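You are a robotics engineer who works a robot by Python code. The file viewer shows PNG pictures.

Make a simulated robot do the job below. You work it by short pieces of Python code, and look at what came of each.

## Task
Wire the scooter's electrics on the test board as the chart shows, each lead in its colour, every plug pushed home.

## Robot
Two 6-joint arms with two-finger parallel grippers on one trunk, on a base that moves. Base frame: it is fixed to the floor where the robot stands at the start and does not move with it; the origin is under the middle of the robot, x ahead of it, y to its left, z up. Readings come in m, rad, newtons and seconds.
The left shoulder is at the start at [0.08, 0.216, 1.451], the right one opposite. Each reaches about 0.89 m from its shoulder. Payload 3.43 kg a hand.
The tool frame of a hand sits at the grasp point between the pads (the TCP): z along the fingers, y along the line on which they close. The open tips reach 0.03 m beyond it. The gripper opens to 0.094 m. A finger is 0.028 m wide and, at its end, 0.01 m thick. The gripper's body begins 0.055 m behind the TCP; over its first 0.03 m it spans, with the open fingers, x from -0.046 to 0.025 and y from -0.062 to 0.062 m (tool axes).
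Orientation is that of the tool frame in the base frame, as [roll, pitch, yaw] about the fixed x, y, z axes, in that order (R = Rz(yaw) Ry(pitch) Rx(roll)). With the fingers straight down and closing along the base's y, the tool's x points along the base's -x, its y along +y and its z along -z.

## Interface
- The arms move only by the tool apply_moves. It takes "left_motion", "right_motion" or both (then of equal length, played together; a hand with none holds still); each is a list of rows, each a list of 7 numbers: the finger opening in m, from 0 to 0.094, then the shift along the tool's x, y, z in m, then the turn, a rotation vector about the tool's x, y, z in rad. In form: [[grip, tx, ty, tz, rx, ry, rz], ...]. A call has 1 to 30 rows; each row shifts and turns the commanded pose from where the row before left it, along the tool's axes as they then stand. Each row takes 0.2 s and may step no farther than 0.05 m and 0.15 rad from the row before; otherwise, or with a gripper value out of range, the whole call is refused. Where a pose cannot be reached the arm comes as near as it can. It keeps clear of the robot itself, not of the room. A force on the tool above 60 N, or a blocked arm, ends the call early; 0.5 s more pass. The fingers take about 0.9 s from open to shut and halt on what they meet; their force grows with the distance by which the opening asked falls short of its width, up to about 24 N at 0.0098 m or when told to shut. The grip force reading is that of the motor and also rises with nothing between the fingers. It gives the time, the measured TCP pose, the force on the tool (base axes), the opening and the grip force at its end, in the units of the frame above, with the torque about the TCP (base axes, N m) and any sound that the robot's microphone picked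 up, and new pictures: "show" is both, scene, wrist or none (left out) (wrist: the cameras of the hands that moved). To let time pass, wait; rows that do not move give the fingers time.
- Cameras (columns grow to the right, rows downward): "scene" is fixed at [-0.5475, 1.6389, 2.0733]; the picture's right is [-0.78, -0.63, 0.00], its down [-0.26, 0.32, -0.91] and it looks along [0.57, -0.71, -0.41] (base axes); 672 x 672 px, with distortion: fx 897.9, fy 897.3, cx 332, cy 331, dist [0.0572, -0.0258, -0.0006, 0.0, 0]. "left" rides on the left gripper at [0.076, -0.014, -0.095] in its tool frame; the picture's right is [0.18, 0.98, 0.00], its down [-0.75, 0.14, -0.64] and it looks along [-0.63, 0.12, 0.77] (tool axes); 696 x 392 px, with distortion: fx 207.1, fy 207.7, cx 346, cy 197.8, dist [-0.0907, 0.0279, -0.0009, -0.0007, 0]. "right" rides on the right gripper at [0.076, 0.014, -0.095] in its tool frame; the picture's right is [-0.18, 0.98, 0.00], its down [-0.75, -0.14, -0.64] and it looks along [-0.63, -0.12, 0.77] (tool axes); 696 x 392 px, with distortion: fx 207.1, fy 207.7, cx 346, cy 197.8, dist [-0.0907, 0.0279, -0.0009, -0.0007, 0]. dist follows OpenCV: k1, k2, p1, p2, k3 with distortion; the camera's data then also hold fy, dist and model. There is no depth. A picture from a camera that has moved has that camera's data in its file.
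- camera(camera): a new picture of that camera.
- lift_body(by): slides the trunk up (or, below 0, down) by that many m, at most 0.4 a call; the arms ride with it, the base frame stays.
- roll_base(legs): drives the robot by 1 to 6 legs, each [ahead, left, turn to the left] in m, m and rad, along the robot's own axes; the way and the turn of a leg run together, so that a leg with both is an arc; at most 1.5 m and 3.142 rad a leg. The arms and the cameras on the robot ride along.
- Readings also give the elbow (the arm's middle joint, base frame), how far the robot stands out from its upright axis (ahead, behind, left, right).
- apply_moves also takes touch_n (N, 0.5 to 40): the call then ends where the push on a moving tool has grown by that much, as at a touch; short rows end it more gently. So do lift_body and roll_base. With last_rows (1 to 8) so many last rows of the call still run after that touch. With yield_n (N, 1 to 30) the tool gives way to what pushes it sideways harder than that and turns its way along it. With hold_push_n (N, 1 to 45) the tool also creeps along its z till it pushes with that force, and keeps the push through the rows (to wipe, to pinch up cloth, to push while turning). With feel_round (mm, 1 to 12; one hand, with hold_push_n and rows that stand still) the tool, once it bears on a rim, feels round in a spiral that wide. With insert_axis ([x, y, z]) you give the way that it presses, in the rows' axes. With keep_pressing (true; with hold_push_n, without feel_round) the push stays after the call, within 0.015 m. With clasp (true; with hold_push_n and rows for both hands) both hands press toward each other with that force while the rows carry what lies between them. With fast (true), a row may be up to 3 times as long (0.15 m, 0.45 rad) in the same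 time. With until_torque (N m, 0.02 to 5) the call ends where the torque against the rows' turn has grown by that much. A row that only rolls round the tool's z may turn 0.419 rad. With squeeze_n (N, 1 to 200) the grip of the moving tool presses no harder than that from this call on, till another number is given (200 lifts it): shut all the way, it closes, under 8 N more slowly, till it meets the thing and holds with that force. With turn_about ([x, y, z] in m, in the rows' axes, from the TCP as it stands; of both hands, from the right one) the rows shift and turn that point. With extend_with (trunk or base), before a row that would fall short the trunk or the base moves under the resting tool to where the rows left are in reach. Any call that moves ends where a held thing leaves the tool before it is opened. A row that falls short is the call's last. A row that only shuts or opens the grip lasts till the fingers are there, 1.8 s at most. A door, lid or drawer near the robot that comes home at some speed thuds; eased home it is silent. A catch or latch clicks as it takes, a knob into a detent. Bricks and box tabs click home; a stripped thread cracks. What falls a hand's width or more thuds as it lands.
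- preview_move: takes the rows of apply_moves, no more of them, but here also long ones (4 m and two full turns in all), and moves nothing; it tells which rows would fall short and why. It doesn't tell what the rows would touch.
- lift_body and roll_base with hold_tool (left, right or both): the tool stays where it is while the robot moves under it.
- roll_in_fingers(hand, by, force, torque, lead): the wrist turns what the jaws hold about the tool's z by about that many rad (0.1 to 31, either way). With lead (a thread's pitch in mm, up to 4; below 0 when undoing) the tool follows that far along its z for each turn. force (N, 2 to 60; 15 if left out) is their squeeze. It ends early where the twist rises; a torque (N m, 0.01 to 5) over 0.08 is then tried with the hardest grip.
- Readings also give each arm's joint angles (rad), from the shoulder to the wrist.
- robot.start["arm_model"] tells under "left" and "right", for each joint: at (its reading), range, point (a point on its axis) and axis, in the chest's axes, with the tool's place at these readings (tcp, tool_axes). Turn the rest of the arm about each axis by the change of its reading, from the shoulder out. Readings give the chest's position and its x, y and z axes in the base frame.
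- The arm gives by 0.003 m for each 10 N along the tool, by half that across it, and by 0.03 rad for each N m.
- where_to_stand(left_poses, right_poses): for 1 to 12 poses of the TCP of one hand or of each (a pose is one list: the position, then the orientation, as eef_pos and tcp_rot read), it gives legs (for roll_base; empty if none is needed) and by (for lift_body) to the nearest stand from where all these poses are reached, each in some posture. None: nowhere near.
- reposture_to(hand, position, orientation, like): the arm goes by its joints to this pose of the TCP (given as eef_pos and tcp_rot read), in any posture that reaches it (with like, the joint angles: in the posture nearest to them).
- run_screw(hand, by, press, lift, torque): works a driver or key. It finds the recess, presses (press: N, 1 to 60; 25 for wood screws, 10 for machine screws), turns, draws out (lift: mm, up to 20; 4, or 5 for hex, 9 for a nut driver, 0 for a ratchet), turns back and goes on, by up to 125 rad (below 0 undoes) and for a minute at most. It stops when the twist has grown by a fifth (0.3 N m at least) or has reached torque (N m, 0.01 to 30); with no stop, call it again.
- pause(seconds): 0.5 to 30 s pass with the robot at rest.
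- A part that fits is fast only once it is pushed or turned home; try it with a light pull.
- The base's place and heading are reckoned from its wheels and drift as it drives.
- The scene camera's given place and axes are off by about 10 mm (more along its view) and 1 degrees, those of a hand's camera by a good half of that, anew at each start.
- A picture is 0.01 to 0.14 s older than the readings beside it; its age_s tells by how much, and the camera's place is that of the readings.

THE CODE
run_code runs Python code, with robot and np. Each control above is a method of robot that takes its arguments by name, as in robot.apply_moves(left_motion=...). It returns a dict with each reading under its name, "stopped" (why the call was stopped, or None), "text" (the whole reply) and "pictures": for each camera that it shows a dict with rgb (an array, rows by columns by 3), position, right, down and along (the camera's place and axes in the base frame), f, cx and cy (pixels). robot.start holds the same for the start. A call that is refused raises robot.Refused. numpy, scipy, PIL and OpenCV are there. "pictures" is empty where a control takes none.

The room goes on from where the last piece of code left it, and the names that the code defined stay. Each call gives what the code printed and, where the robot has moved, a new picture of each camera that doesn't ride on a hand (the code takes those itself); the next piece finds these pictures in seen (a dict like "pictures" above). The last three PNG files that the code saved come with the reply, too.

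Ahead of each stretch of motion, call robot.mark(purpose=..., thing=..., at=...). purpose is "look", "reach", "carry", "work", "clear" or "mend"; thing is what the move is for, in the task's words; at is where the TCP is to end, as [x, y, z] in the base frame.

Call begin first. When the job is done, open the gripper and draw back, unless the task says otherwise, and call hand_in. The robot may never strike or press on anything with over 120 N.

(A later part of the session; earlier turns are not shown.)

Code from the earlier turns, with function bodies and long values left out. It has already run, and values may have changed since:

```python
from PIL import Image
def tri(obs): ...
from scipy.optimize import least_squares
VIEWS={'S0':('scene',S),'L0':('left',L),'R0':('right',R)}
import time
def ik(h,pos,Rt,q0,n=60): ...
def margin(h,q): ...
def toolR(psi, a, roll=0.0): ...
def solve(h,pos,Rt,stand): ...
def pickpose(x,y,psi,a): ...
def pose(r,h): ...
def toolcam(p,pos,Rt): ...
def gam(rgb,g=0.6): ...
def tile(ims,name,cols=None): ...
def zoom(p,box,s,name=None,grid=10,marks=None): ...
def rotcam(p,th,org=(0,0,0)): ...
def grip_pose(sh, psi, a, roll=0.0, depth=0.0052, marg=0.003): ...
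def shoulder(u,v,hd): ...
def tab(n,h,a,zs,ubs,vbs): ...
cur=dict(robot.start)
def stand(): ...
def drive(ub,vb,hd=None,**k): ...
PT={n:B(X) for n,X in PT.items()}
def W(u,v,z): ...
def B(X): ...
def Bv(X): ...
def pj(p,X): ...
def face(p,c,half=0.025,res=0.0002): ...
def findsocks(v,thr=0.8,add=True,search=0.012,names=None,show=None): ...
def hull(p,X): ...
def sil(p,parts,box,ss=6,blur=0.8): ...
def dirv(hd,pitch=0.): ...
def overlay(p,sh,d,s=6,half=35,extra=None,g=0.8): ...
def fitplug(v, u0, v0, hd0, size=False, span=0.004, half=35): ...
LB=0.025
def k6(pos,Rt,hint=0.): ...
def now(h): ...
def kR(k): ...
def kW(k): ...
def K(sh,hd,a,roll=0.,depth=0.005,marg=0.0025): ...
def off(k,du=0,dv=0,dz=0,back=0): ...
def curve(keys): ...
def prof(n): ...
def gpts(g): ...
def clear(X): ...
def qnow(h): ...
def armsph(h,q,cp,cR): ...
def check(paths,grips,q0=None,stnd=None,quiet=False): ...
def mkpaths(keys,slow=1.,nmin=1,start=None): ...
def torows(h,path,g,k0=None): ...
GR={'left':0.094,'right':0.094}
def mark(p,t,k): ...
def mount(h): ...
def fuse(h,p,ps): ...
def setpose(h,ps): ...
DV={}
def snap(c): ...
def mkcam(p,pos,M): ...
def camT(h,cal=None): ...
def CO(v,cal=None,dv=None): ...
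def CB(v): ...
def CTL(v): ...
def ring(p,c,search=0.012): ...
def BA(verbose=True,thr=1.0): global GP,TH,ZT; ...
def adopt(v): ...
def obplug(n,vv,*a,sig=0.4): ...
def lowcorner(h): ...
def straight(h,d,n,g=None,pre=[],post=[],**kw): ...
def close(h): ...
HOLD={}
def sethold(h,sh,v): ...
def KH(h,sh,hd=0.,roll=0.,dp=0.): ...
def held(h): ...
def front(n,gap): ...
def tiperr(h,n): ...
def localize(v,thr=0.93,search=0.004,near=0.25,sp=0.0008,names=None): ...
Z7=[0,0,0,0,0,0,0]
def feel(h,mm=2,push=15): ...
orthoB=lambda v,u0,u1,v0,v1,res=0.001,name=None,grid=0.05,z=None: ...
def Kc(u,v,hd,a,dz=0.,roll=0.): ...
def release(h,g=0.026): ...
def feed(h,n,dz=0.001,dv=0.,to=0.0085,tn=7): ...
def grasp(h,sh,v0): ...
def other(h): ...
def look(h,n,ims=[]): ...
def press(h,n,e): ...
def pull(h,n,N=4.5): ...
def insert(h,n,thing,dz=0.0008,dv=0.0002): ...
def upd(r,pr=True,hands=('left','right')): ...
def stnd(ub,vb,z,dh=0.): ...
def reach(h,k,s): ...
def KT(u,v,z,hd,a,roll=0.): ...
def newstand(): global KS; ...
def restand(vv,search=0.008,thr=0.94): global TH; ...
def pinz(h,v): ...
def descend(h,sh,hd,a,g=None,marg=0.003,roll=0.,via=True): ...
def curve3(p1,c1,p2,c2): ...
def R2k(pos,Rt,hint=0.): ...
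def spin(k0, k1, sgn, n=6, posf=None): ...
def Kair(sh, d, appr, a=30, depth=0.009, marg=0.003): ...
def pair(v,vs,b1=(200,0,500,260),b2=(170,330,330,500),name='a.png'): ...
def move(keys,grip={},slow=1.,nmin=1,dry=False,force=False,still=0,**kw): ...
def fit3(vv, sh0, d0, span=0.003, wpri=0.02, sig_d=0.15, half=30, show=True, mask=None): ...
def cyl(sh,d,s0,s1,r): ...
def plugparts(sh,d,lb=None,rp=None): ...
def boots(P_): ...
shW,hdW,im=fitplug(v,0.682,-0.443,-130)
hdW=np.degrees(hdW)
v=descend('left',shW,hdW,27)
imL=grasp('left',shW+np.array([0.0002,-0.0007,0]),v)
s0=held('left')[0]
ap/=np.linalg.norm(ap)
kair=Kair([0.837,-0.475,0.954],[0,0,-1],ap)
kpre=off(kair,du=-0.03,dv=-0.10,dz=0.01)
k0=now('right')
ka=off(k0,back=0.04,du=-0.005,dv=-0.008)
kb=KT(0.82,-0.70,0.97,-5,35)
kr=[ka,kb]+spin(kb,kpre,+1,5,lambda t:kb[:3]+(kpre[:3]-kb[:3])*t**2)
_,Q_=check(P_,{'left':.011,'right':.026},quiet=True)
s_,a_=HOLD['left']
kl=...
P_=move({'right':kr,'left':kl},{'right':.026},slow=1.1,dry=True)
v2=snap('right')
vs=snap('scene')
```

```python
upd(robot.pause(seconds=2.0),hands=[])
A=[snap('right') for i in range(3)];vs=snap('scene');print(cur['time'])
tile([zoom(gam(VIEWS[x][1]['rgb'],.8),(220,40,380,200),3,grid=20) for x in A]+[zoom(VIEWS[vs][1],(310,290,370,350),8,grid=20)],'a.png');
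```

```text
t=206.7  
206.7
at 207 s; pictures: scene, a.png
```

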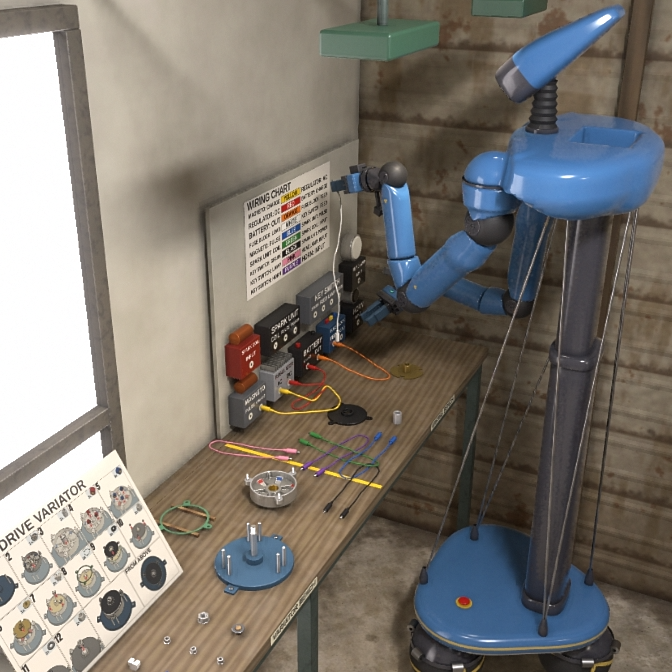

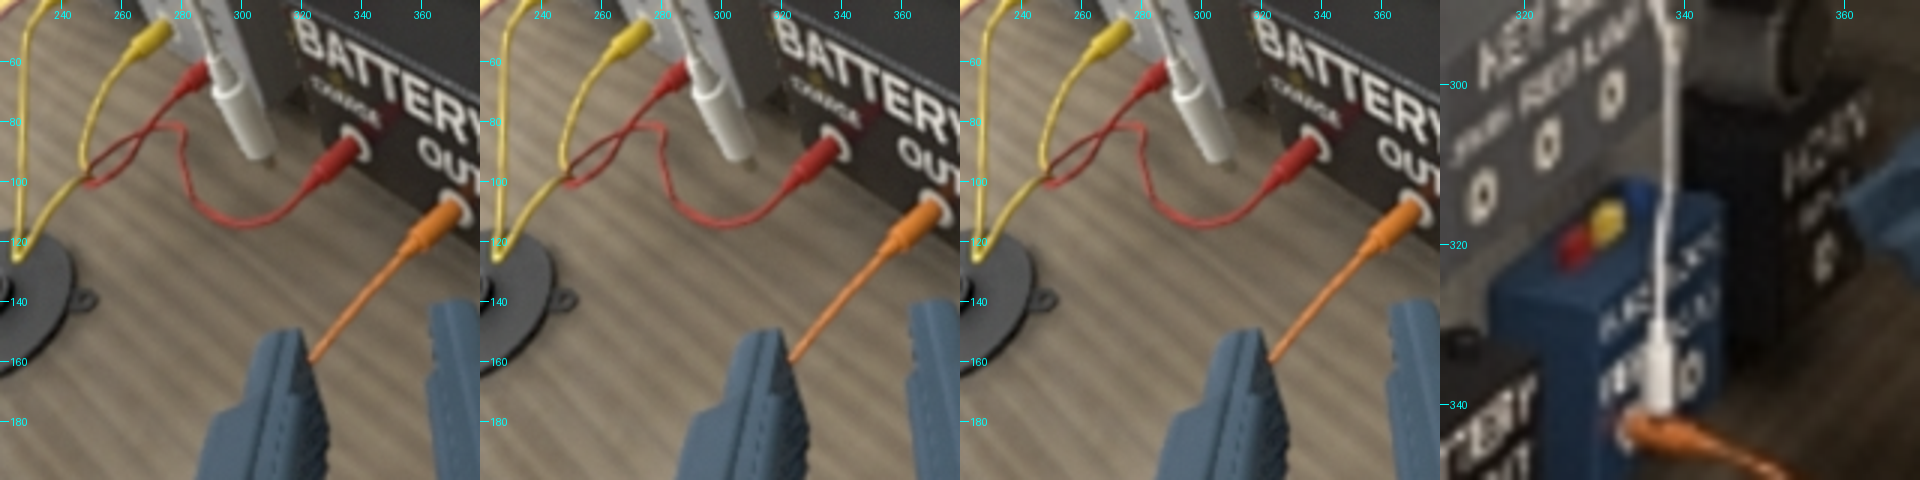

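```python
v2=snap('right');vs=snap('scene');localize(v2,near=.4)
X,e=tri([(CB(v2),(300.5,81)),(CB(vs),(336.7,337))]);print(X,e)
shB,dB=fit3([v2,vs],X-[0,0,LB/2],[0,0,-1],span=.002)
time.sleep(0.4);v2b=snap('right');fit3([v2b,vs],shB,dB,span=.002,show=False);
```

```text
R117 ks_horn [ 0.5 -0.5] 0.96; fuse_load [ 0.5 -1.5] 0.95; horn_in [ 0.1 -1.1] 0.96
  local [ 0.5 -0.5  0.2] cost 0.7
[ 0.849  -0.4623  0.9592] [array([ 0.1, -0.1]), array([0., 0.])]
['R117', 'S118'] sh [ 0.849  -0.4507  0.9323] d [-0.022 -0.003 -1.   ] cost 0.619
['R119', 'S118'] sh [ 0.8489 -0.4507  0.9323] d [-0.032 -0.022 -0.999] cost 0.609
at 208 s; pictures: a.png
```

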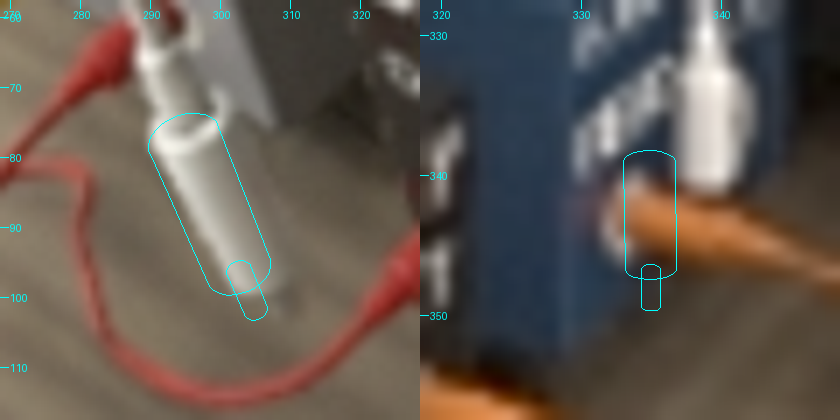

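```python
A=[]
for i in range(4): A.append(snap('right'));time.sleep(0.3)
vs=snap('scene');v2=A[-1];DV[v2]=np.zeros(6)
tile([zoom(gam(VIEWS[x][1]['rgb'],.9),(280,60,320,110),8,grid=10) for x in A]+[zoom(VIEWS[vs][1],(329,324,349,349),16,grid=5)],'a.png');
```

```text
at 208 s; pictures: a.png
```

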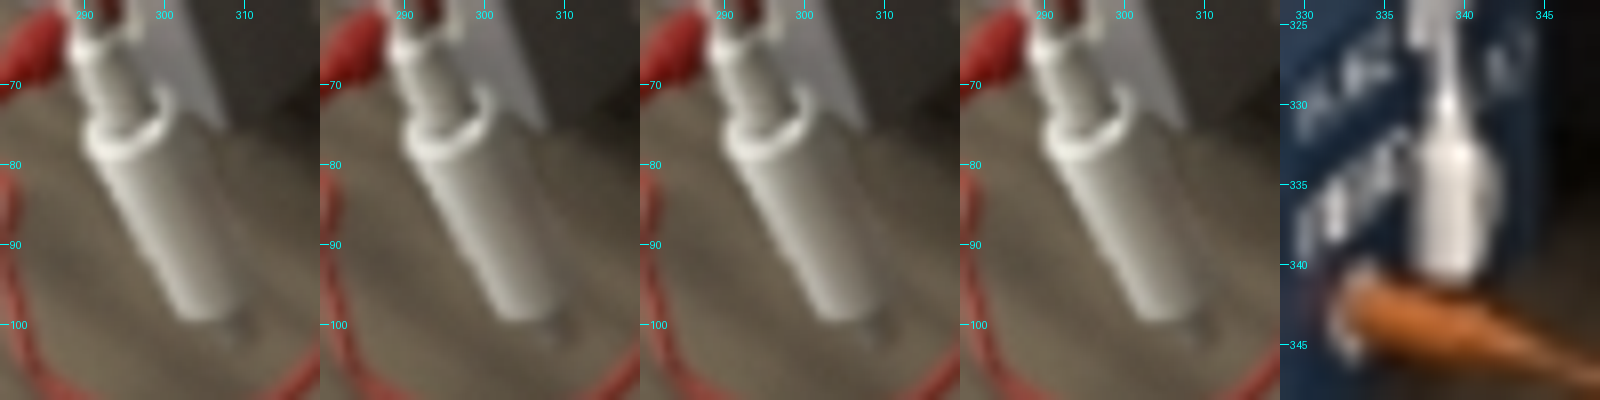

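```python
localize(v2,near=.4)
Xr,e=tri([(CB(v2),(295.5,74.3)),(CB(vs),(339.0,332.8))]);print(Xr,e)
print('tip ray at that depth',tri([(CB(v2),(309.6,102.3)),(CB(vs),(339.1,343.4))]))
shB=Xr-[0,0,LB];kair=Kair(shB,[0,0,-1],ap,depth=.008);kpre=off(kair,*(-0.04*ap))
mark('reach','white lead plug',kpre)
move({'right':[kpre]},slow=1.3,nmin=4,still=2)
v3=snap('right');vs=snap('scene');localize(v3,near=.4)
tile([overlay(CB(v3),shB,np.array([0,0,-1.]),half=30,s=9,g=.9),overlay(CB(vs),shB,np.array([0,0,-1.]),half=15,s=18,g=.9)],'a.png');
```

```text
R123 ks_horn [-0.1 -0.1] 0.96; fuse_load [-0.1 -0.3] 0.95; horn_in [ 0.1 -0.1] 0.96
  local [-0.   0.1  0.1] cost 0.2
[ 0.8443 -0.4673  0.9722] [array([-0.1,  0.4]), array([-0.1, -0.1])]
tip ray at that depth (array([ 0.8451, -0.4696,  0.9365]), [array([-0.3,  0.7]), array([-0.2, -0.2])])
right rows 4 ikerr 0.0000 margin 0.80 dq 0.07 q [-0.04 -0.04  1.71  0.87 -1.03  2.06] {}
 arms apart 0.211
t=209.8  | r B=[ 0.8053 -0.5176  0.9765] F=[ 0.3  0.1 -1. ] grip=0.0265/0 
  err mm [ 1.4  0.3 -0.4] deg [ 0.01 -0.16  0.13]
R125 fuse_load [0.9 0.3] 0.95
  local [-0.2 -0.6  0.1] cost 0.3
at 210 s; pictures: scene, a.png
```

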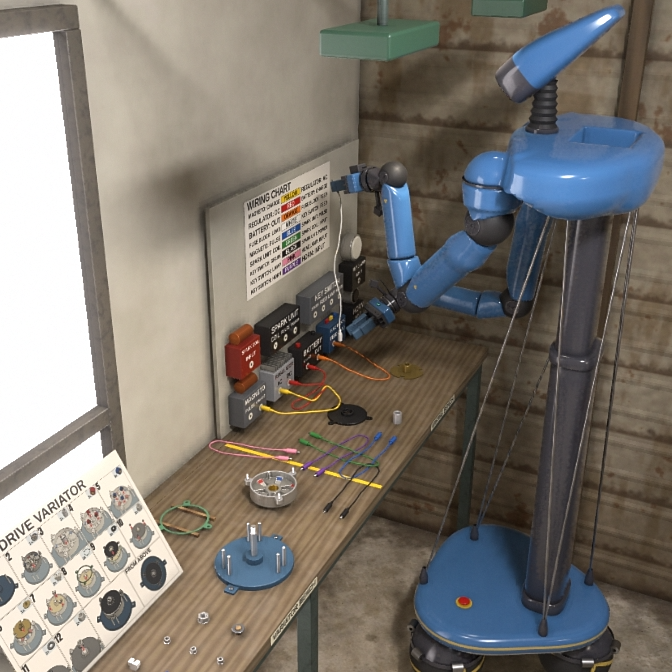

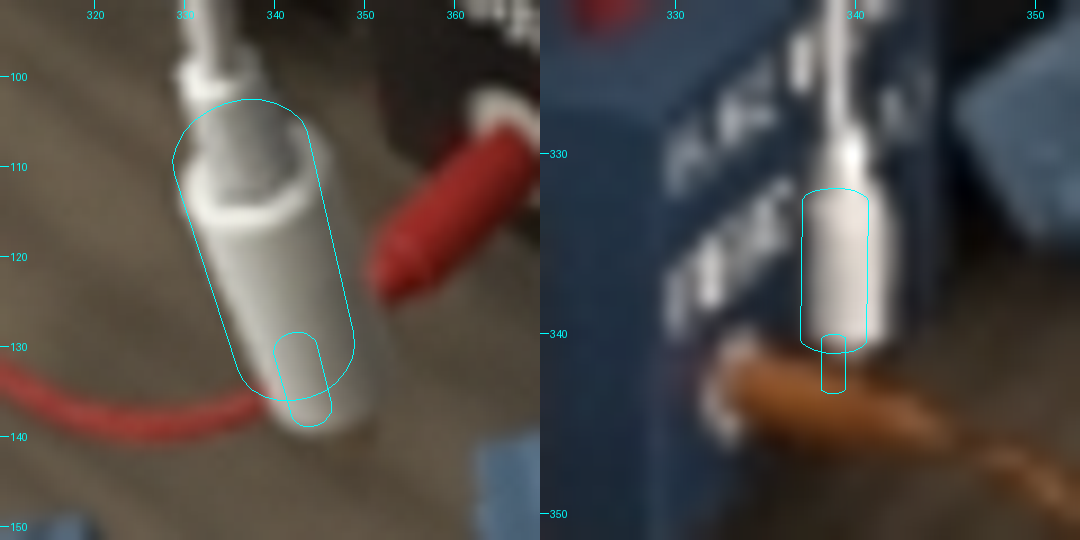

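```python
upd(robot.pause(seconds=3.0),hands=[])
v3=snap('right');vs=snap('scene');localize(v3,near=.4);v3b=snap('right')
dn=np.array([0,0,-1.])
tile([overlay(CB(v3),shB,dn,half=28,s=10,g=.9),overlay(CB(v3b),shB,dn,half=28,s=10,g=.9),overlay(CB(vs),shB,dn,half=14,s=20,g=.9)],'a.png');
```

```text
t=212.8  
R127 fuse_load [0.9 0.5] 0.95
  local [-0.3 -0.6  0. ] cost 0.3
at 213 s; pictures: scene, a.png
```

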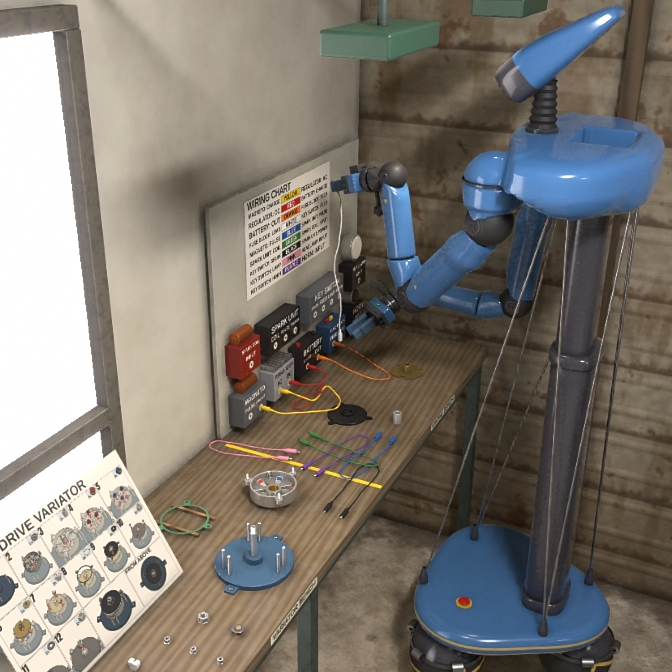

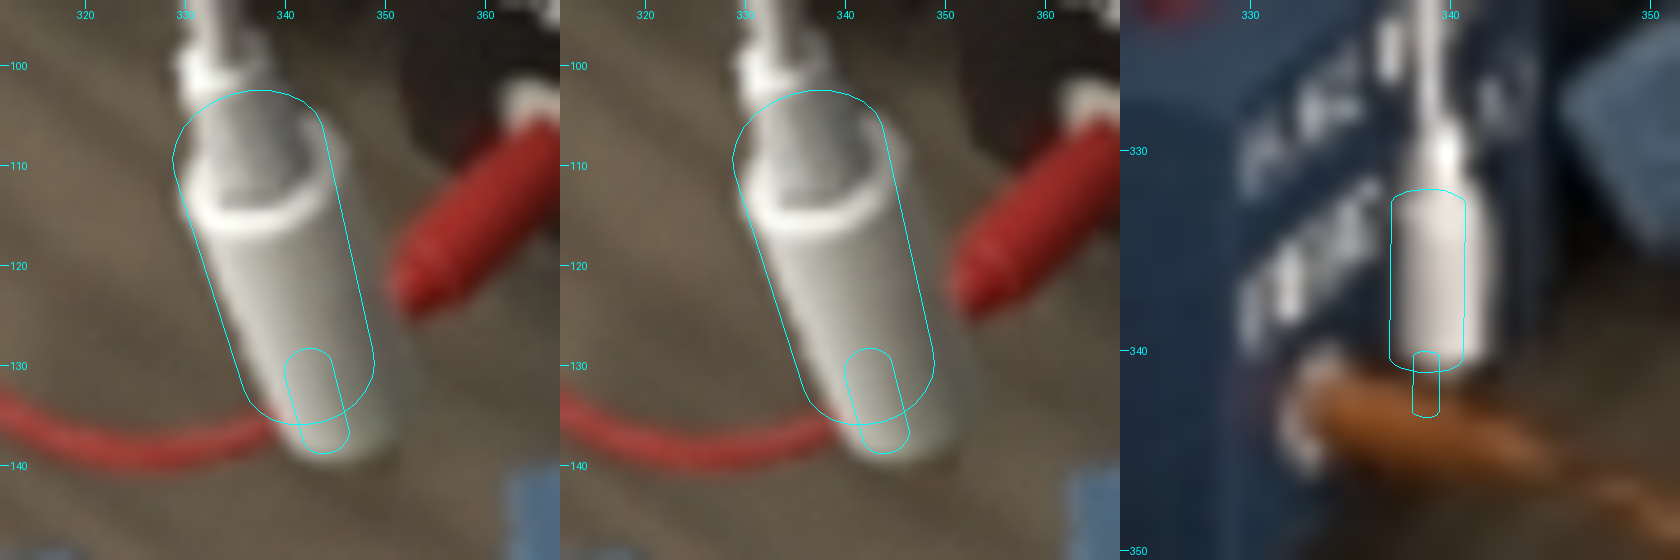

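```python
def fitpts(obs,sh0,d0,sig_d=0.1):
    # obs: (view, distance along the plug from its shoulder, pixel, sigma)
    d0=np.array(d0,float);e1=np.cross(d0,[.3,.5,.1]);e1/=np.linalg.norm(e1);e2=np.cross(d0,e1)
    def geo(x): d=d0+x[3]*e1+x[4]*e2;return sh0+x[:3],d/np.linalg.norm(d)
    def f(x):
        sh,d=geo(x);return np.r_[np.ravel([(pj(CB(v),sh+s*d)-uv)/sg for v,s,uv,sg in obs]),x[3:]/sig_d]
    s=least_squares(f,np.zeros(5),x_scale=[.001]*3+[.03]*2);sh,d=geo(s.x);print('sh',sh.round(4),'d',d.round(3),'res',s.fun.round(1));return sh,d
OB=[(v3,-LB,(338.3,110.3),.4),(v3,0,(345.2,133.7),.5),(vs,-LB,(339.7,332.6),.4),(vs,0,(339.9,340.0),.4)]
shB,dB=fitpts(OB,shB,dn)
kair=Kair(shB,dB,ap,depth=.008,marg=.0025)
mark('reach','white lead plug',kair)
move({'right':[kair]},slow=2,nmin=4,still=2)
v4=snap('right');vs4=snap('scene');localize(v4,near=.4)
tile([overlay(CB(v3),shB,dB,half=28,s=10,g=.9),overlay(CB(v4),shB,dB,half=28,s=10,g=.9)],'a.png');
```

```text
sh [ 0.8434 -0.4716  0.9473] d [-0.02  -0.07  -0.997] res [-0.   0.3 -0.2  0.  -0.8 -0.5 -0.5 -0.4  0.2  0.7]
right rows 4 ikerr 0.0000 margin 0.82 dq 0.05 q [-0.14  0.04  1.66  0.73 -1.01  2.18] {}
 arms apart 0.192
t=214.1  | r B=[ 0.8277 -0.4882  0.9777] F=[-0.7  1.1  0.2] grip=0.0265/0 
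  err mm [-0.9  0.6 -0.4] deg [ 0.06 -0.11 -0.38]
R130 ks_feed [ 0.3 -0.3] 0.95; fuse_load [-0.9 -1.5] 0.94
  local [ 0.7 -0.3 -0.2] cost 0.6
at 214 s; pictures: scene, a.png
```

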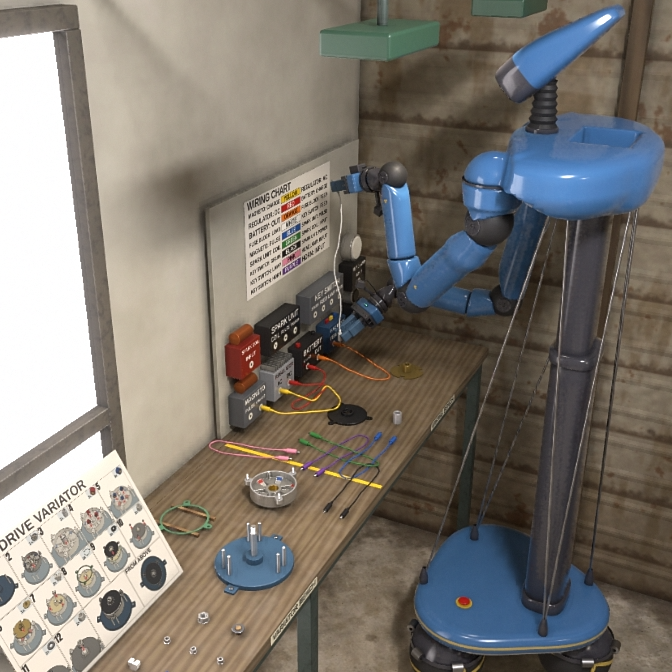

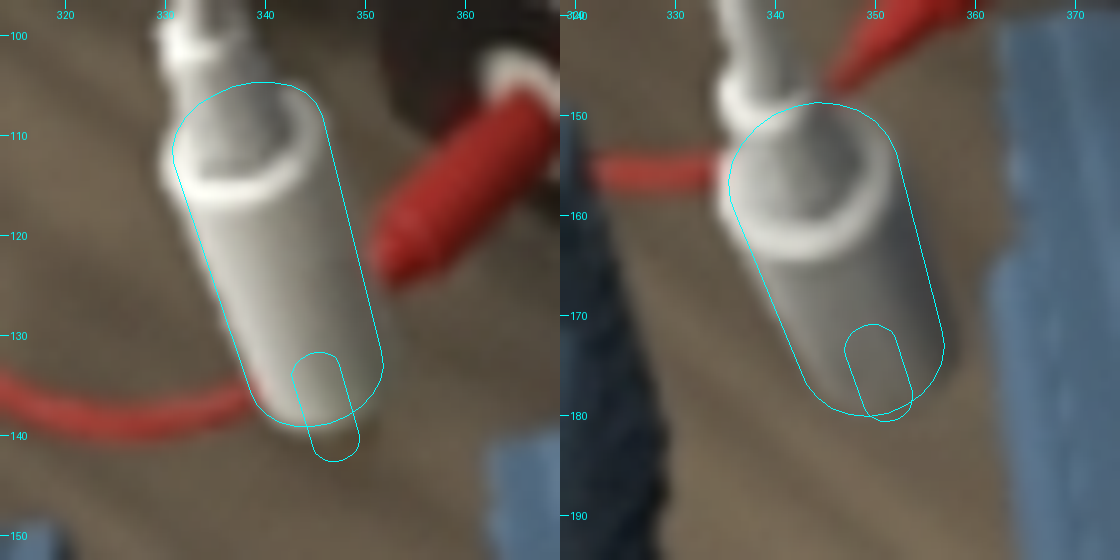

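```python
def holdair(h,sh,d):
    k=now(h);s=kR(k).T@(sh-k[:3]);dt=kR(k).T@d;a=np.arctan2(dt[2],-dt[0]);print('in tool',s,dt,np.degrees(a));s[1]=0;HOLD[h]=(s,a)
holdair('right',shB,dB);close('right');v=snap('right');imR=overlay(CB(v),*held('right'),g=.8)
k0=now('right');kI=KH('right',front('fuse_load',0.008));k1=KH('right',[0.865,-0.635,0.905],0)
kr=spin(k0,k1,-1,5,lambda t:k0[:3]+(k1[:3]-k0[:3])*t**1.5+np.array([-.01,0,.02])*np.sin(np.pi*t))+[kI]
kl=[KH('left',[0.875,-0.475,1.25],-15,dp=30),KH('left',[0.875,-0.45,1.09],-8,dp=8),KH('left',[0.89,-0.45,1.03],-5)]
P_=move({'right':kr,'left':kl},slow=1.1,dry=True);boots(P_);imR.save('a.png')
```

```text
in tool [-0.0131  0.0011  0.0365] [-0.8673  0.007   0.4977] 29.84596737869541
t=215.1  | r B=[ 0.8278 -0.4882  0.9775] F=[ 0.4 -0.4 -0.1] grip=0.0108/24 
left rows 25 ikerr 0.0000 margin 0.29 dq 0.06 q [-0.45  0.37  1.69 -0.16 -1.61  0.32] {}
right rows 25 ikerr 0.0000 margin 0.74 dq 0.12 q [-0.04  0.19  1.4  -0.02 -1.07  0.04] {}
 arms apart 0.098
boots apart [0.41 0.39 0.37 0.36 0.34 0.33 0.32 0.3  0.29 0.28 0.27 0.26 0.25 0.24 0.24 0.24 0.23 0.23 0.23 0.23 0.23 0.23 0.25 0.26 0.26]
at 215 s; pictures: scene, a.png
```

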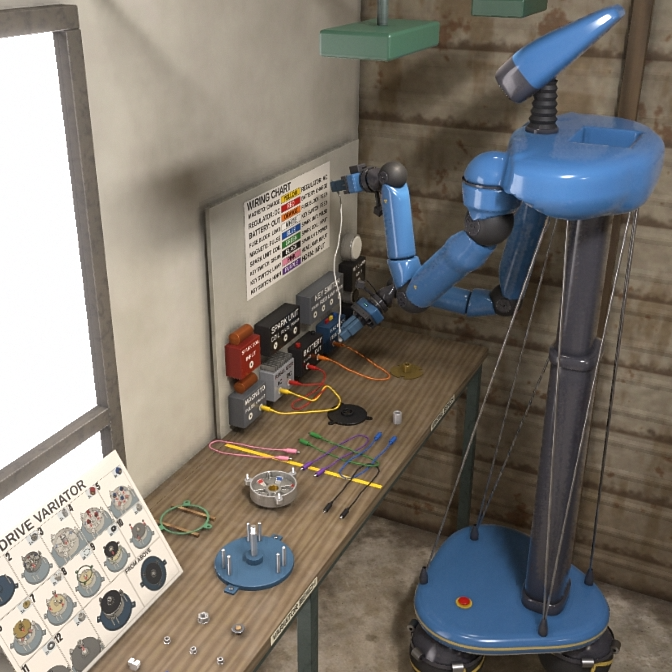

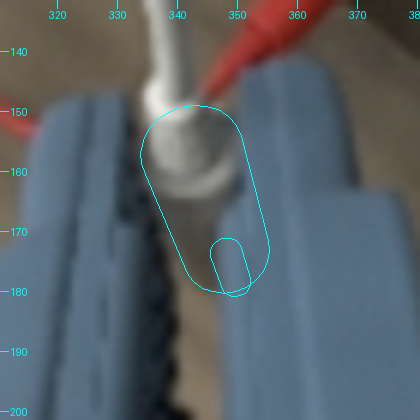

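```python
kl=[KH('left',[0.875,-0.475,1.25],-15,dp=30),KH('left',[0.878,-0.47,1.09],-8,dp=8),KH('left',[0.893,-0.49,1.027],-3)]
mark('carry','white lead plug to FUSE BLOCK: LOAD',kI)
move({'right':kr,'left':kl},slow=1.1,still=1)
v=look('right','fuse_load');vl=snap('left');localize(vl,near=.3)
tile([overlay(CB(v),*held('left'),g=.7,half=30,s=7),overlay(CB(vl),*held('right'),g=.7,half=30,s=7,extra=[pj(CB(vl),PT['fuse_load'])]),overlay(CB(vl),*held('left'),g=.7,half=30,s=7)],'b.png');
```

```text
left rows 25 ikerr 0.0000 margin 0.29 dq 0.07 q [-0.53  0.43  1.58 -0.21 -1.59  0.43] {}
right rows 25 ikerr 0.0000 margin 0.74 dq 0.12 q [-0.04  0.19  1.4  -0.02 -1.07  0.04] {}
 arms apart 0.075
t=220.7  | r B=[ 0.8772 -0.6517  0.8937] F=[-0.2 -0.3 -0.6] grip=0.0108/24 | l B=[ 0.8688 -0.4889  1.0552] F=[0.6 0.3 0.4] grip=0.0107/24 
  err mm [-0.2  0.8  0.5] deg [-0.09 -0.45 -0.03]
  err mm [ 2.3 -0.3  0.8] deg [-0.18  0.44 -0.03]
R133 horn_in [ 0.3 -0.1] 0.97
  local [-0.1 -0.2  0.1] cost 0.0
  pin tip minus socket (mm) [-8.4  0.6  1.2] dir [ 1.    -0.003 -0.008]
L134 su_coil [-3.5  0.5] 0.96; su_pulse [-2.7  0.7] 0.97; su_power [-2.1  0.7] 0.97; ks_lamp [0.3 0.9] 0.98; ks_horn [0.5 0.9] 0.98
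  local [-1.5  0.5 -0. ] cost 2.0
at 221 s; pictures: scene, a.png, b.png
```

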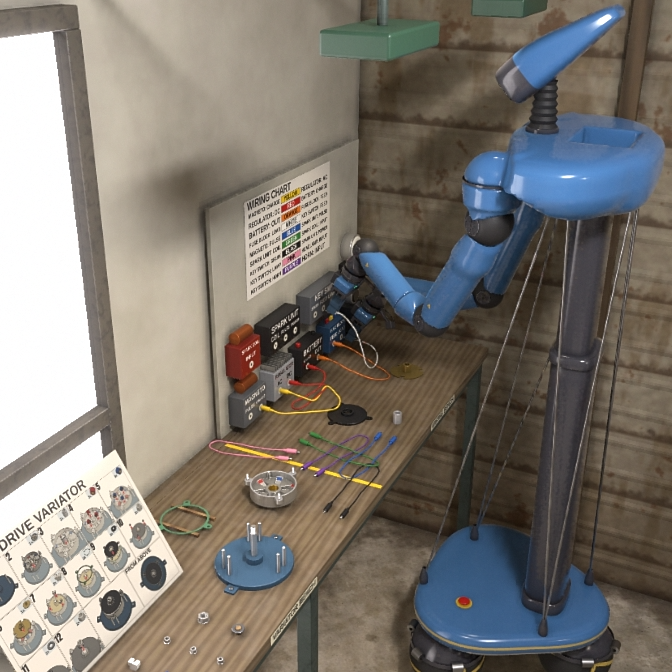

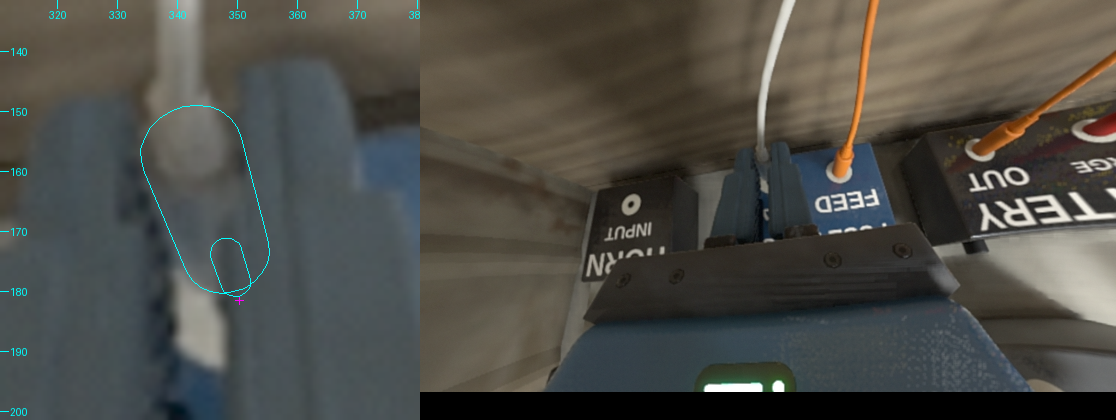

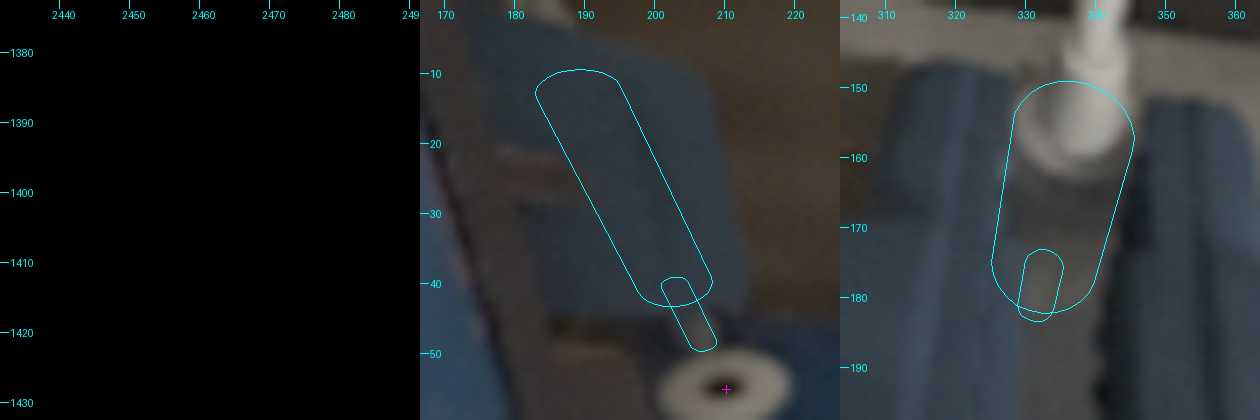

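```python
_loc=localize
def qloc(v,**k):
    import io,contextlib
    with contextlib.redirect_stdout(io.StringIO()): _loc(v,**k)
def feed(h,n,dz=0.001,dv=0.,to=0.0095,tn=7):
    e=tiperr(h,n);Rt=kR(now(h));g=GR[h]
    d1=np.array([max(-0.004-e[0],0),dv-e[1],dz-e[2]]);n2=int(np.ceil((to+0.004)/0.0015))
    pre=[[g]+(Rt.T@(d1*w)).tolist()+[0,0,0] for w in(.6,.4)]
    r=straight(h,[to-e[0]-d1[0],0,0],n2,pre=pre,touch_n=tn)
    v=snap(h);qloc(v);return r,v,tiperr(h,n)
def pull(h,n,N=4.0):
    u0=held(h)[0][0];F=Bv(cur[h+'_contact_force']);d=np.array([(F[0]-N)/1850,F[1]/4000*.7,0])
    r=straight(h,d,3 if abs(d[0])>.004 else 1,post=[Z7]*2);v=snap(h);qloc(v);e=tiperr(h,n)
    ok=Bv(r[h+'_contact_force'])[0]>2.0 and u0-held(h)[0][0]<0.0018;print('  HOLDS' if ok else '  NOT SURE');return ok
def insert(h,n,thing,dz=0.0008,dv=0.0002):
    mark('work',thing,KH(h,PT[n]))
    r,v,e0=feed(h,n,dz,dv);sn='snap' in r['text']
    if e0[0]<0.0006: print('ON THE RIM?');look(h,n);return False
    F=Bv(cur[h+'_contact_force']);r=straight(h,[0.0128,F[1]/2500,F[2]/2500],7,touch_n=19);sn|='snap' in r['text']
    v=snap(h);qloc(v);e=tiperr(h,n)
    if not sn: print('NO SNAP');look(h,n);return False
    if Bv(r[h+'_contact_force'])[0]>-8:
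        r=straight(h,[0.007,0,0],4,touch_n=19);v=snap(h);qloc(v);e=tiperr(h,n)
    print('  travel past the catch %.1f mm'%((e[0]-e0[0])*1000))
    ok=pull(h,n,4.0);look(h,n);return ok
insert('right','fuse_load','white lead plug into FUSE BLOCK: LOAD',dz=0.0008,dv=0.0002)
```

```text
pin tip minus socket (mm) [-8.4  0.6  1.2] dir [ 1.    -0.003 -0.008]
t=223.4 stopped in row 11 (right hand): the force on the tool changed by as much as was asked; the | r B=[ 0.8894 -0.653   0.8944] F=[0.  0.7 0.1] grip=0.0108/24 
  pin tip minus socket (mm) [ 2.9 -0.1 -0.3] dir [ 1.    -0.002 -0.016]
t=225.1  | r B=[ 0.8955 -0.6521  0.895 ] F=[-14.9   0.9   1.9] grip=0.0108/24 ['heard: snap']
  pin tip minus socket (mm) [ 8.5 -0.  -0.4] dir [ 1.    -0.    -0.021]
  travel past the catch 5.6 mm
t=226.2  | r B=[ 0.8943 -0.6533  0.8927] F=[ 4.2 -0.2 -0.5] grip=0.0108/24 
  pin tip minus socket (mm) [ 8.4 -0.1 -0.5] dir [ 1.    -0.001 -0.001]
  HOLDS
R138 horn_in [-0.1  0.1] 0.97
  local [ 0.   0.1 -0.1] cost 0.0
  pin tip minus socket (mm) [ 8.4 -0.  -0.6] dir [ 1.    -0.001 -0.001]
at 226 s; pictures: scene, a.png
```

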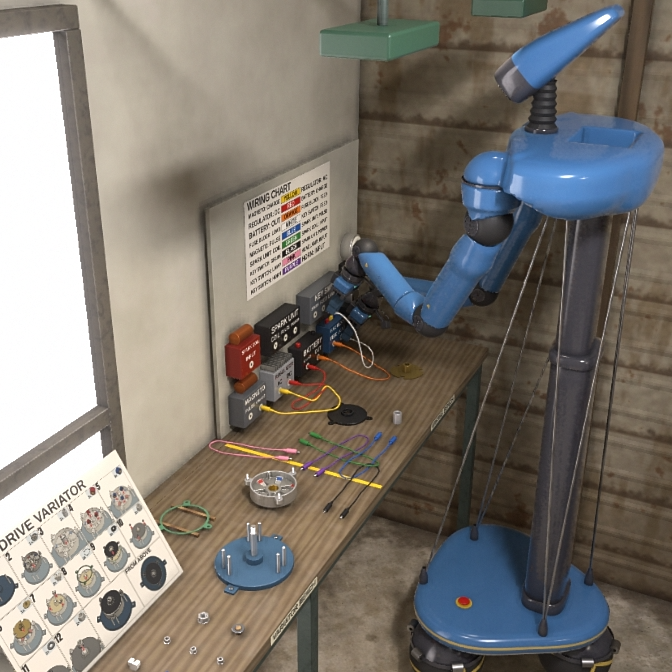

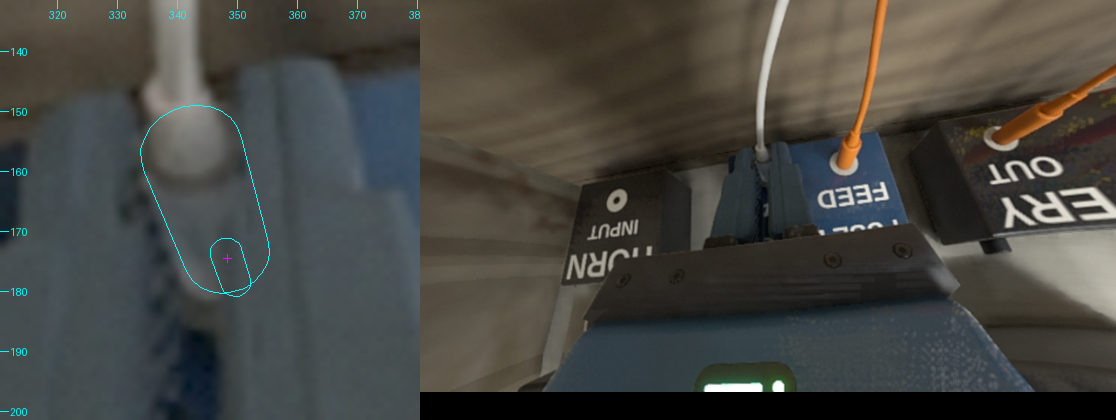

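```python
k0=now('right');kr=[off(k0,back=0.03,du=-0.002,dv=-0.003),KT(0.835,-0.72,0.97,8,32),KT(0.82,-0.725,1.06,15,35)]
kI=KH('left',front('ks_feed',0.008));kl=[kI]
move({'right':kr,'left':kl},{'right':.026},dry=True)
mark('clear','white lead plug',kr[-1]);release('right',0.026)
mark('carry','white lead plug to KEY SWITCH: FEED',kI)
move({'right':kr,'left':kl},still=1)
v=look('left','ks_feed');vr=snap('right');localize(vr,near=.3)
overlay(CB(vr),*held('left'),g=.7,half=30,s=9,extra=[pj(CB(vr),PT['ks_feed'])]).save('b.png')
```

```text
left rows 8 ikerr 0.0000 margin 0.44 dq 0.03 q [-0.58  0.5   1.42 -0.25 -1.53  0.54] {}
right rows 8 ikerr 0.0000 margin 0.44 dq 0.15 q [ 0.24  0.1   2.01  0.28 -1.57 -0.43] {('fing', 'lowbox'): (0.0115, 0)}
 arms apart 0.068
t=227.6  | r B=[ 0.8928 -0.6534  0.8937] F=[ 0.5 -1.  -0.2] grip=0.0258/0 
left rows 8 ikerr 0.0000 margin 0.44 dq 0.03 q [-0.58  0.5   1.43 -0.25 -1.53  0.54] {}
right rows 8 ikerr 0.0000 margin 0.44 dq 0.15 q [ 0.23  0.1   2.01  0.28 -1.56 -0.42] {('fing', 'lowbox'): (0.0125, 0)}
 arms apart 0.068
t=229.9  | r B=[ 0.8201 -0.7256  1.0608] F=[-0.7 -0.3 -0.8] grip=0.0258/0 | l B=[ 0.8811 -0.5223  1.0442] F=[ 0.5 -0.1  1. ] grip=0.0105/24 
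  err mm [ 0.1 -0.6  0.8] deg [ 0.21 -0.45 -0.03]
  err mm [ 0.7 -0.5 -1.2] deg [-0.26  0.21  0.08]
L139 su_coil [-2.3 -0.3] 0.96; su_pulse [-1.9 -0.3] 0.96; su_power [-1.5 -0.3] 0.97; ks_spark [-0.5 -0.3] 0.98; ks_lamp [ 0.1 -0.3] 0.94; ks_horn [ 0.5 -0.3] 0.98; horn_in [1.7 0.9] 0.96
  local [-0.9  0.1  0.7] cost 1.0
  pin tip minus socket (mm) [-8.5 -0.2 -0.1] dir [ 1.    -0.005  0.004]
R140 su_coil [ 0.1 -0.1] 0.95; su_pulse [-0.1 -0.1] 0.95; su_power [-0.3 -0.1] 0.96; ks_horn [-0.5 -0.1] 0.97; lamp_in [-0.3  0.1] 0.97; horn_in [-0.1  0.1] 0.96
  local [-0.2  0.3  0.1] cost 0.3
at 230 s; pictures: scene, a.png, b.png
```

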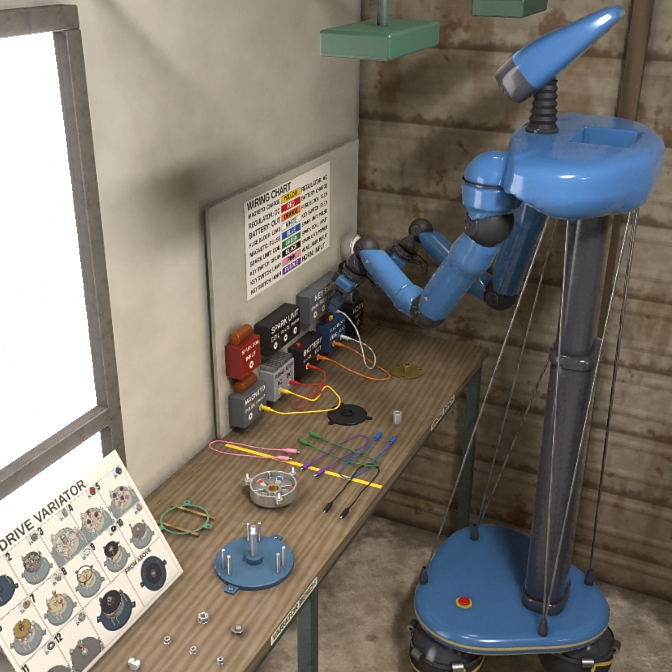

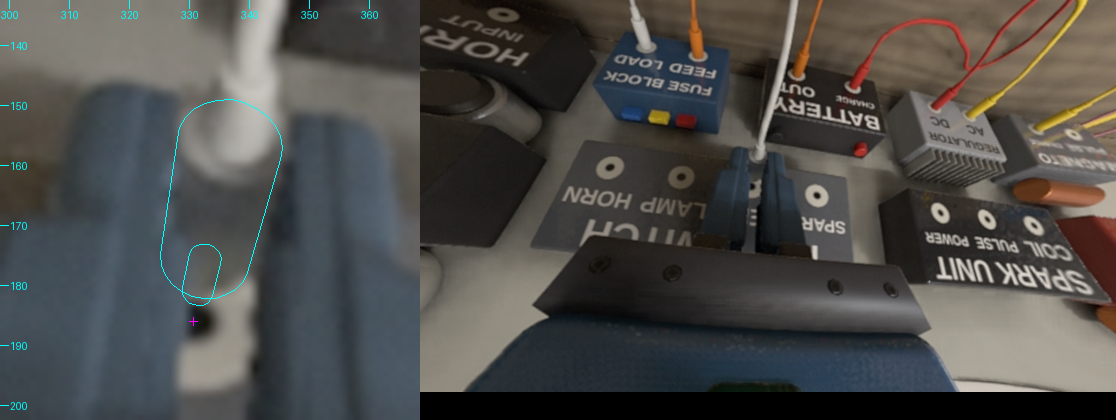

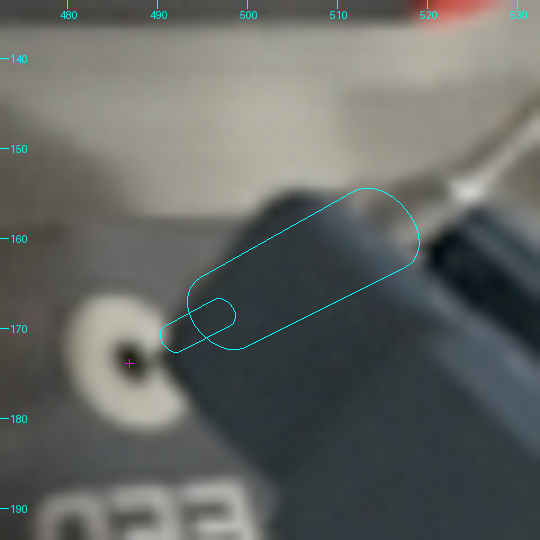

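```python
insert('left','ks_feed','white lead plug into KEY SWITCH: FEED',dz=0.0007,dv=0.0)
```

```text
pin tip minus socket (mm) [-8.5 -0.2 -0.1] dir [ 1.    -0.005  0.004]
t=232.6 stopped in row 11 (left hand): the force on the tool changed by as much as was asked; the  | l B=[ 0.8913 -0.5206  1.0467] F=[-2.9 -1.4 -0.5] grip=0.0110/24 
  pin tip minus socket (mm) [3.8 0.4 0.2] dir [ 1.     0.001 -0.007]
t=234.3  | l B=[ 0.8979 -0.521   1.0458] F=[-16.6   0.4   0.6] grip=0.0109/24 ['heard: snap']
  pin tip minus socket (mm) [9.2 0.1 0.2] dir [ 1.     0.001 -0.009]
  travel past the catch 5.3 mm
t=235.4  | l B=[ 0.8975 -0.521   1.0453] F=[ 3.2 -0.2 -0.3] grip=0.0109/24 
  pin tip minus socket (mm) [9.1 0.2 0.2] dir [1.    0.002 0.007]
  HOLDS
L144 su_coil [-0.1  0.1] 0.95; su_pulse [-0.1 -0.1] 0.96; su_power [-0.1  0.1] 0.96; ks_spark [0.1 0.1] 0.97; ks_lamp [-0.1 -0.1] 0.93; ks_horn [-0.1 -0.1] 0.97
  local [ 0.1 -0.   0. ] cost 0.5
  pin tip minus socket (mm) [9.2 0.2 0.2] dir [1.    0.003 0.007]
at 235 s; pictures: scene, a.png
```

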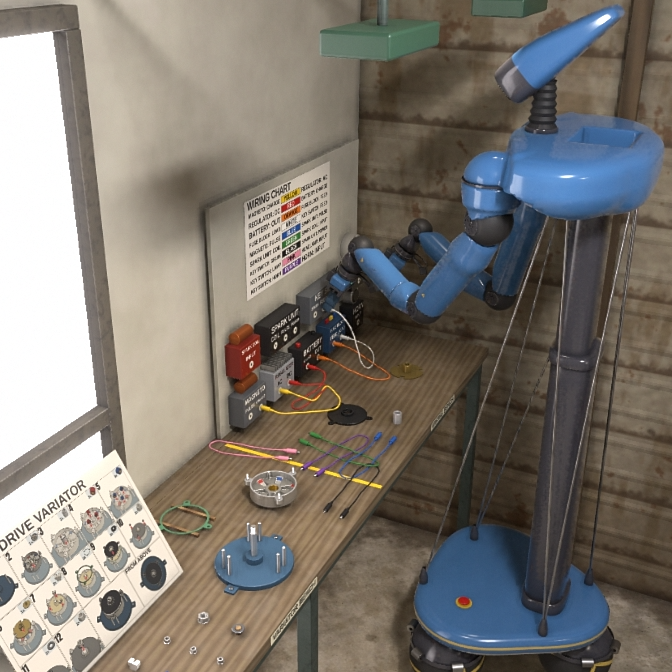

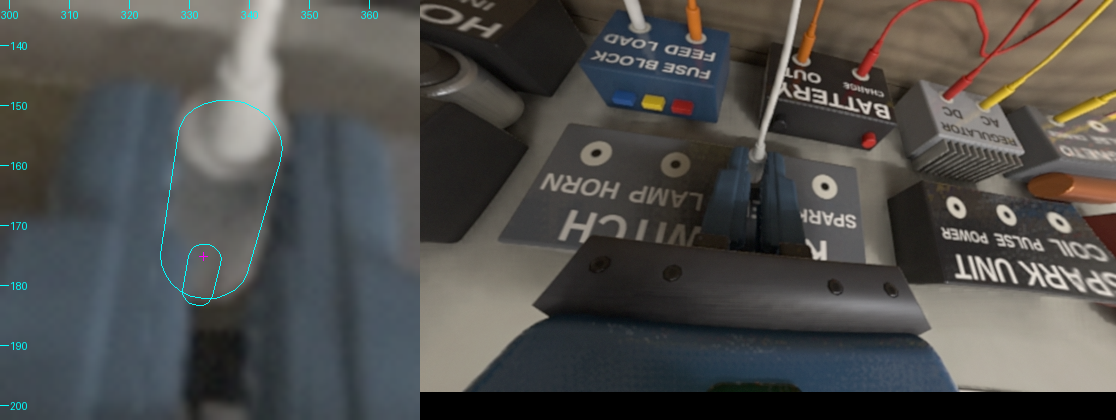

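```python
import inspect
print(now('left'), now('right'))
```

```text
[ 0.8974 -0.5217  1.0454  0.0028  0.4783 -0.0011] [ 0.8216 -0.7241  1.06    0.2638  0.604  -0.0013]
at 235 s; pictures: none, as the robot has not moved
```

```python
vs=snap('scene');zoom(VIEWS[vs][1],(0,0,672,672),2,'a.png',grid=50)
```

```text
at 235 s; pictures: a.png
```

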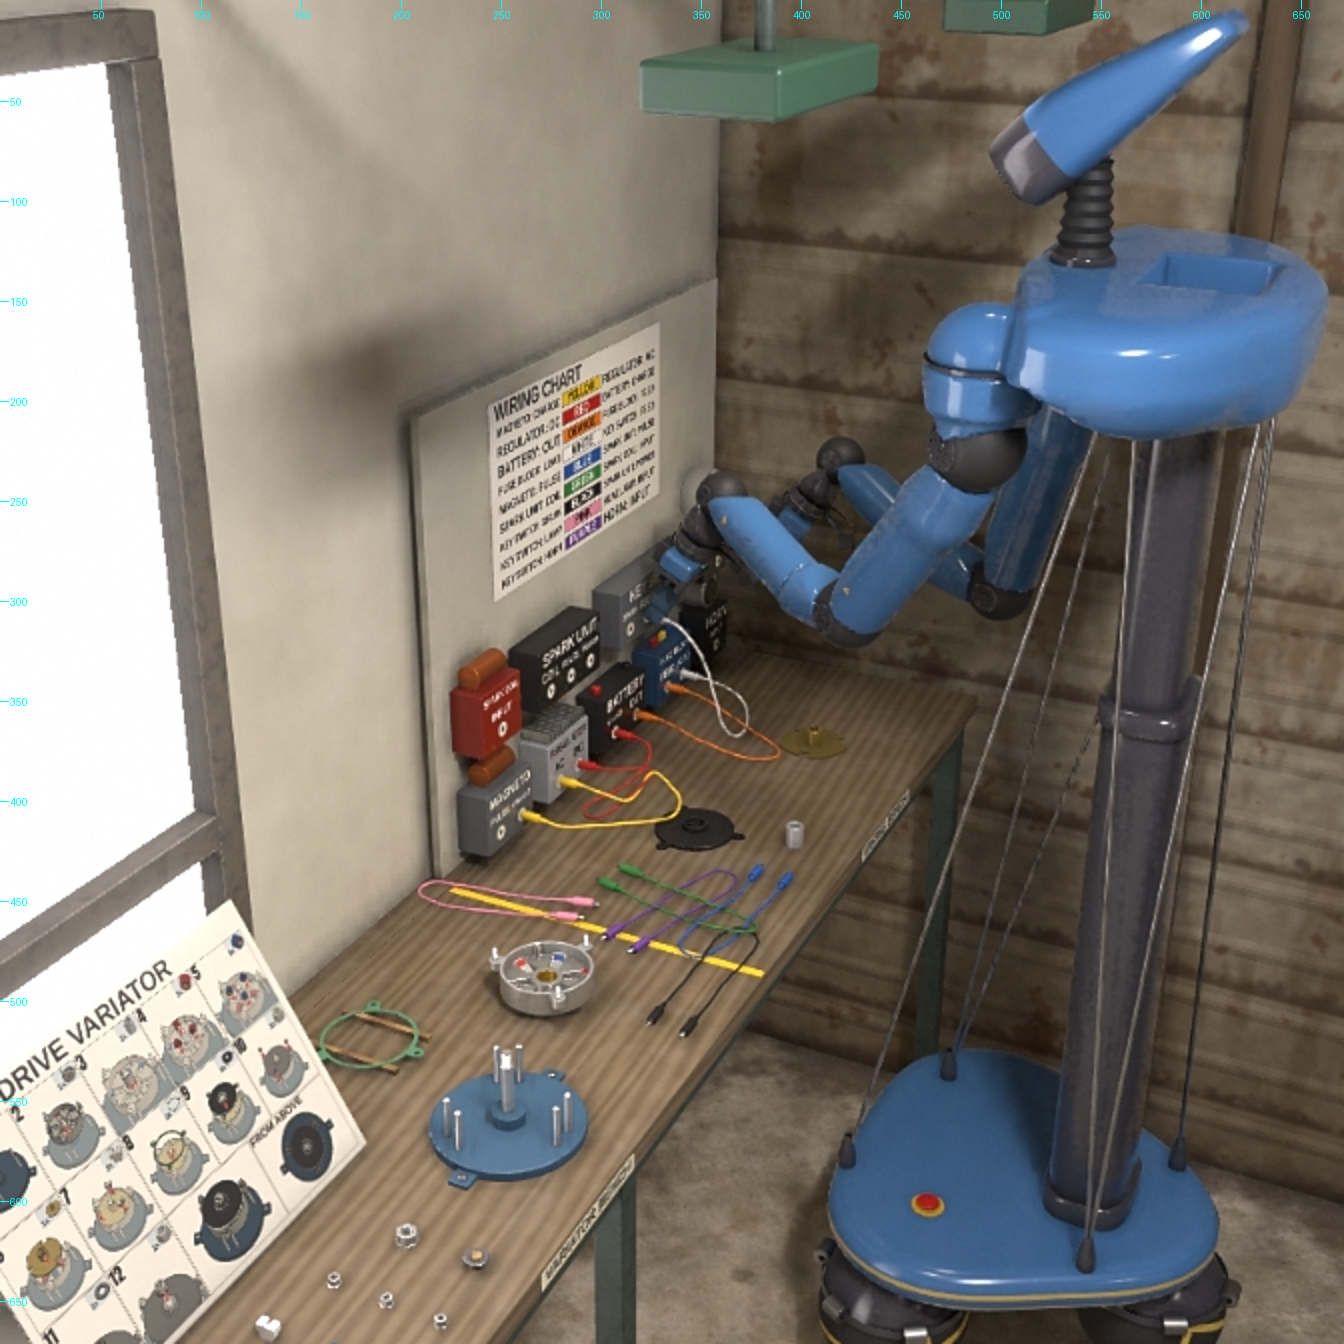

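```python
ims=np.mean([robot.camera(camera='scene')['pictures']['scene']['rgb'].astype('f4') for _ in range(6)],0)
import cv2
src=np.float32([[244,202],[330,161],[330,256],[247,300]]);dst=np.float32([[0,0],[1000,0],[1000,700],[0,700]])
H=cv2.getPerspectiveTransform(src,dst);w=cv2.warpPerspective(ims,H,(1000,700),flags=cv2.INTER_LANCZOS4)
Image.fromarray(np.clip(w,0,255).astype('u1')).save('a.png')
zoom(np.clip(ims,0,255).astype('u1'),(200,400,420,530),7,'b.png',grid=20)
```

```text
at 235 s; pictures: a.png, b.png
```

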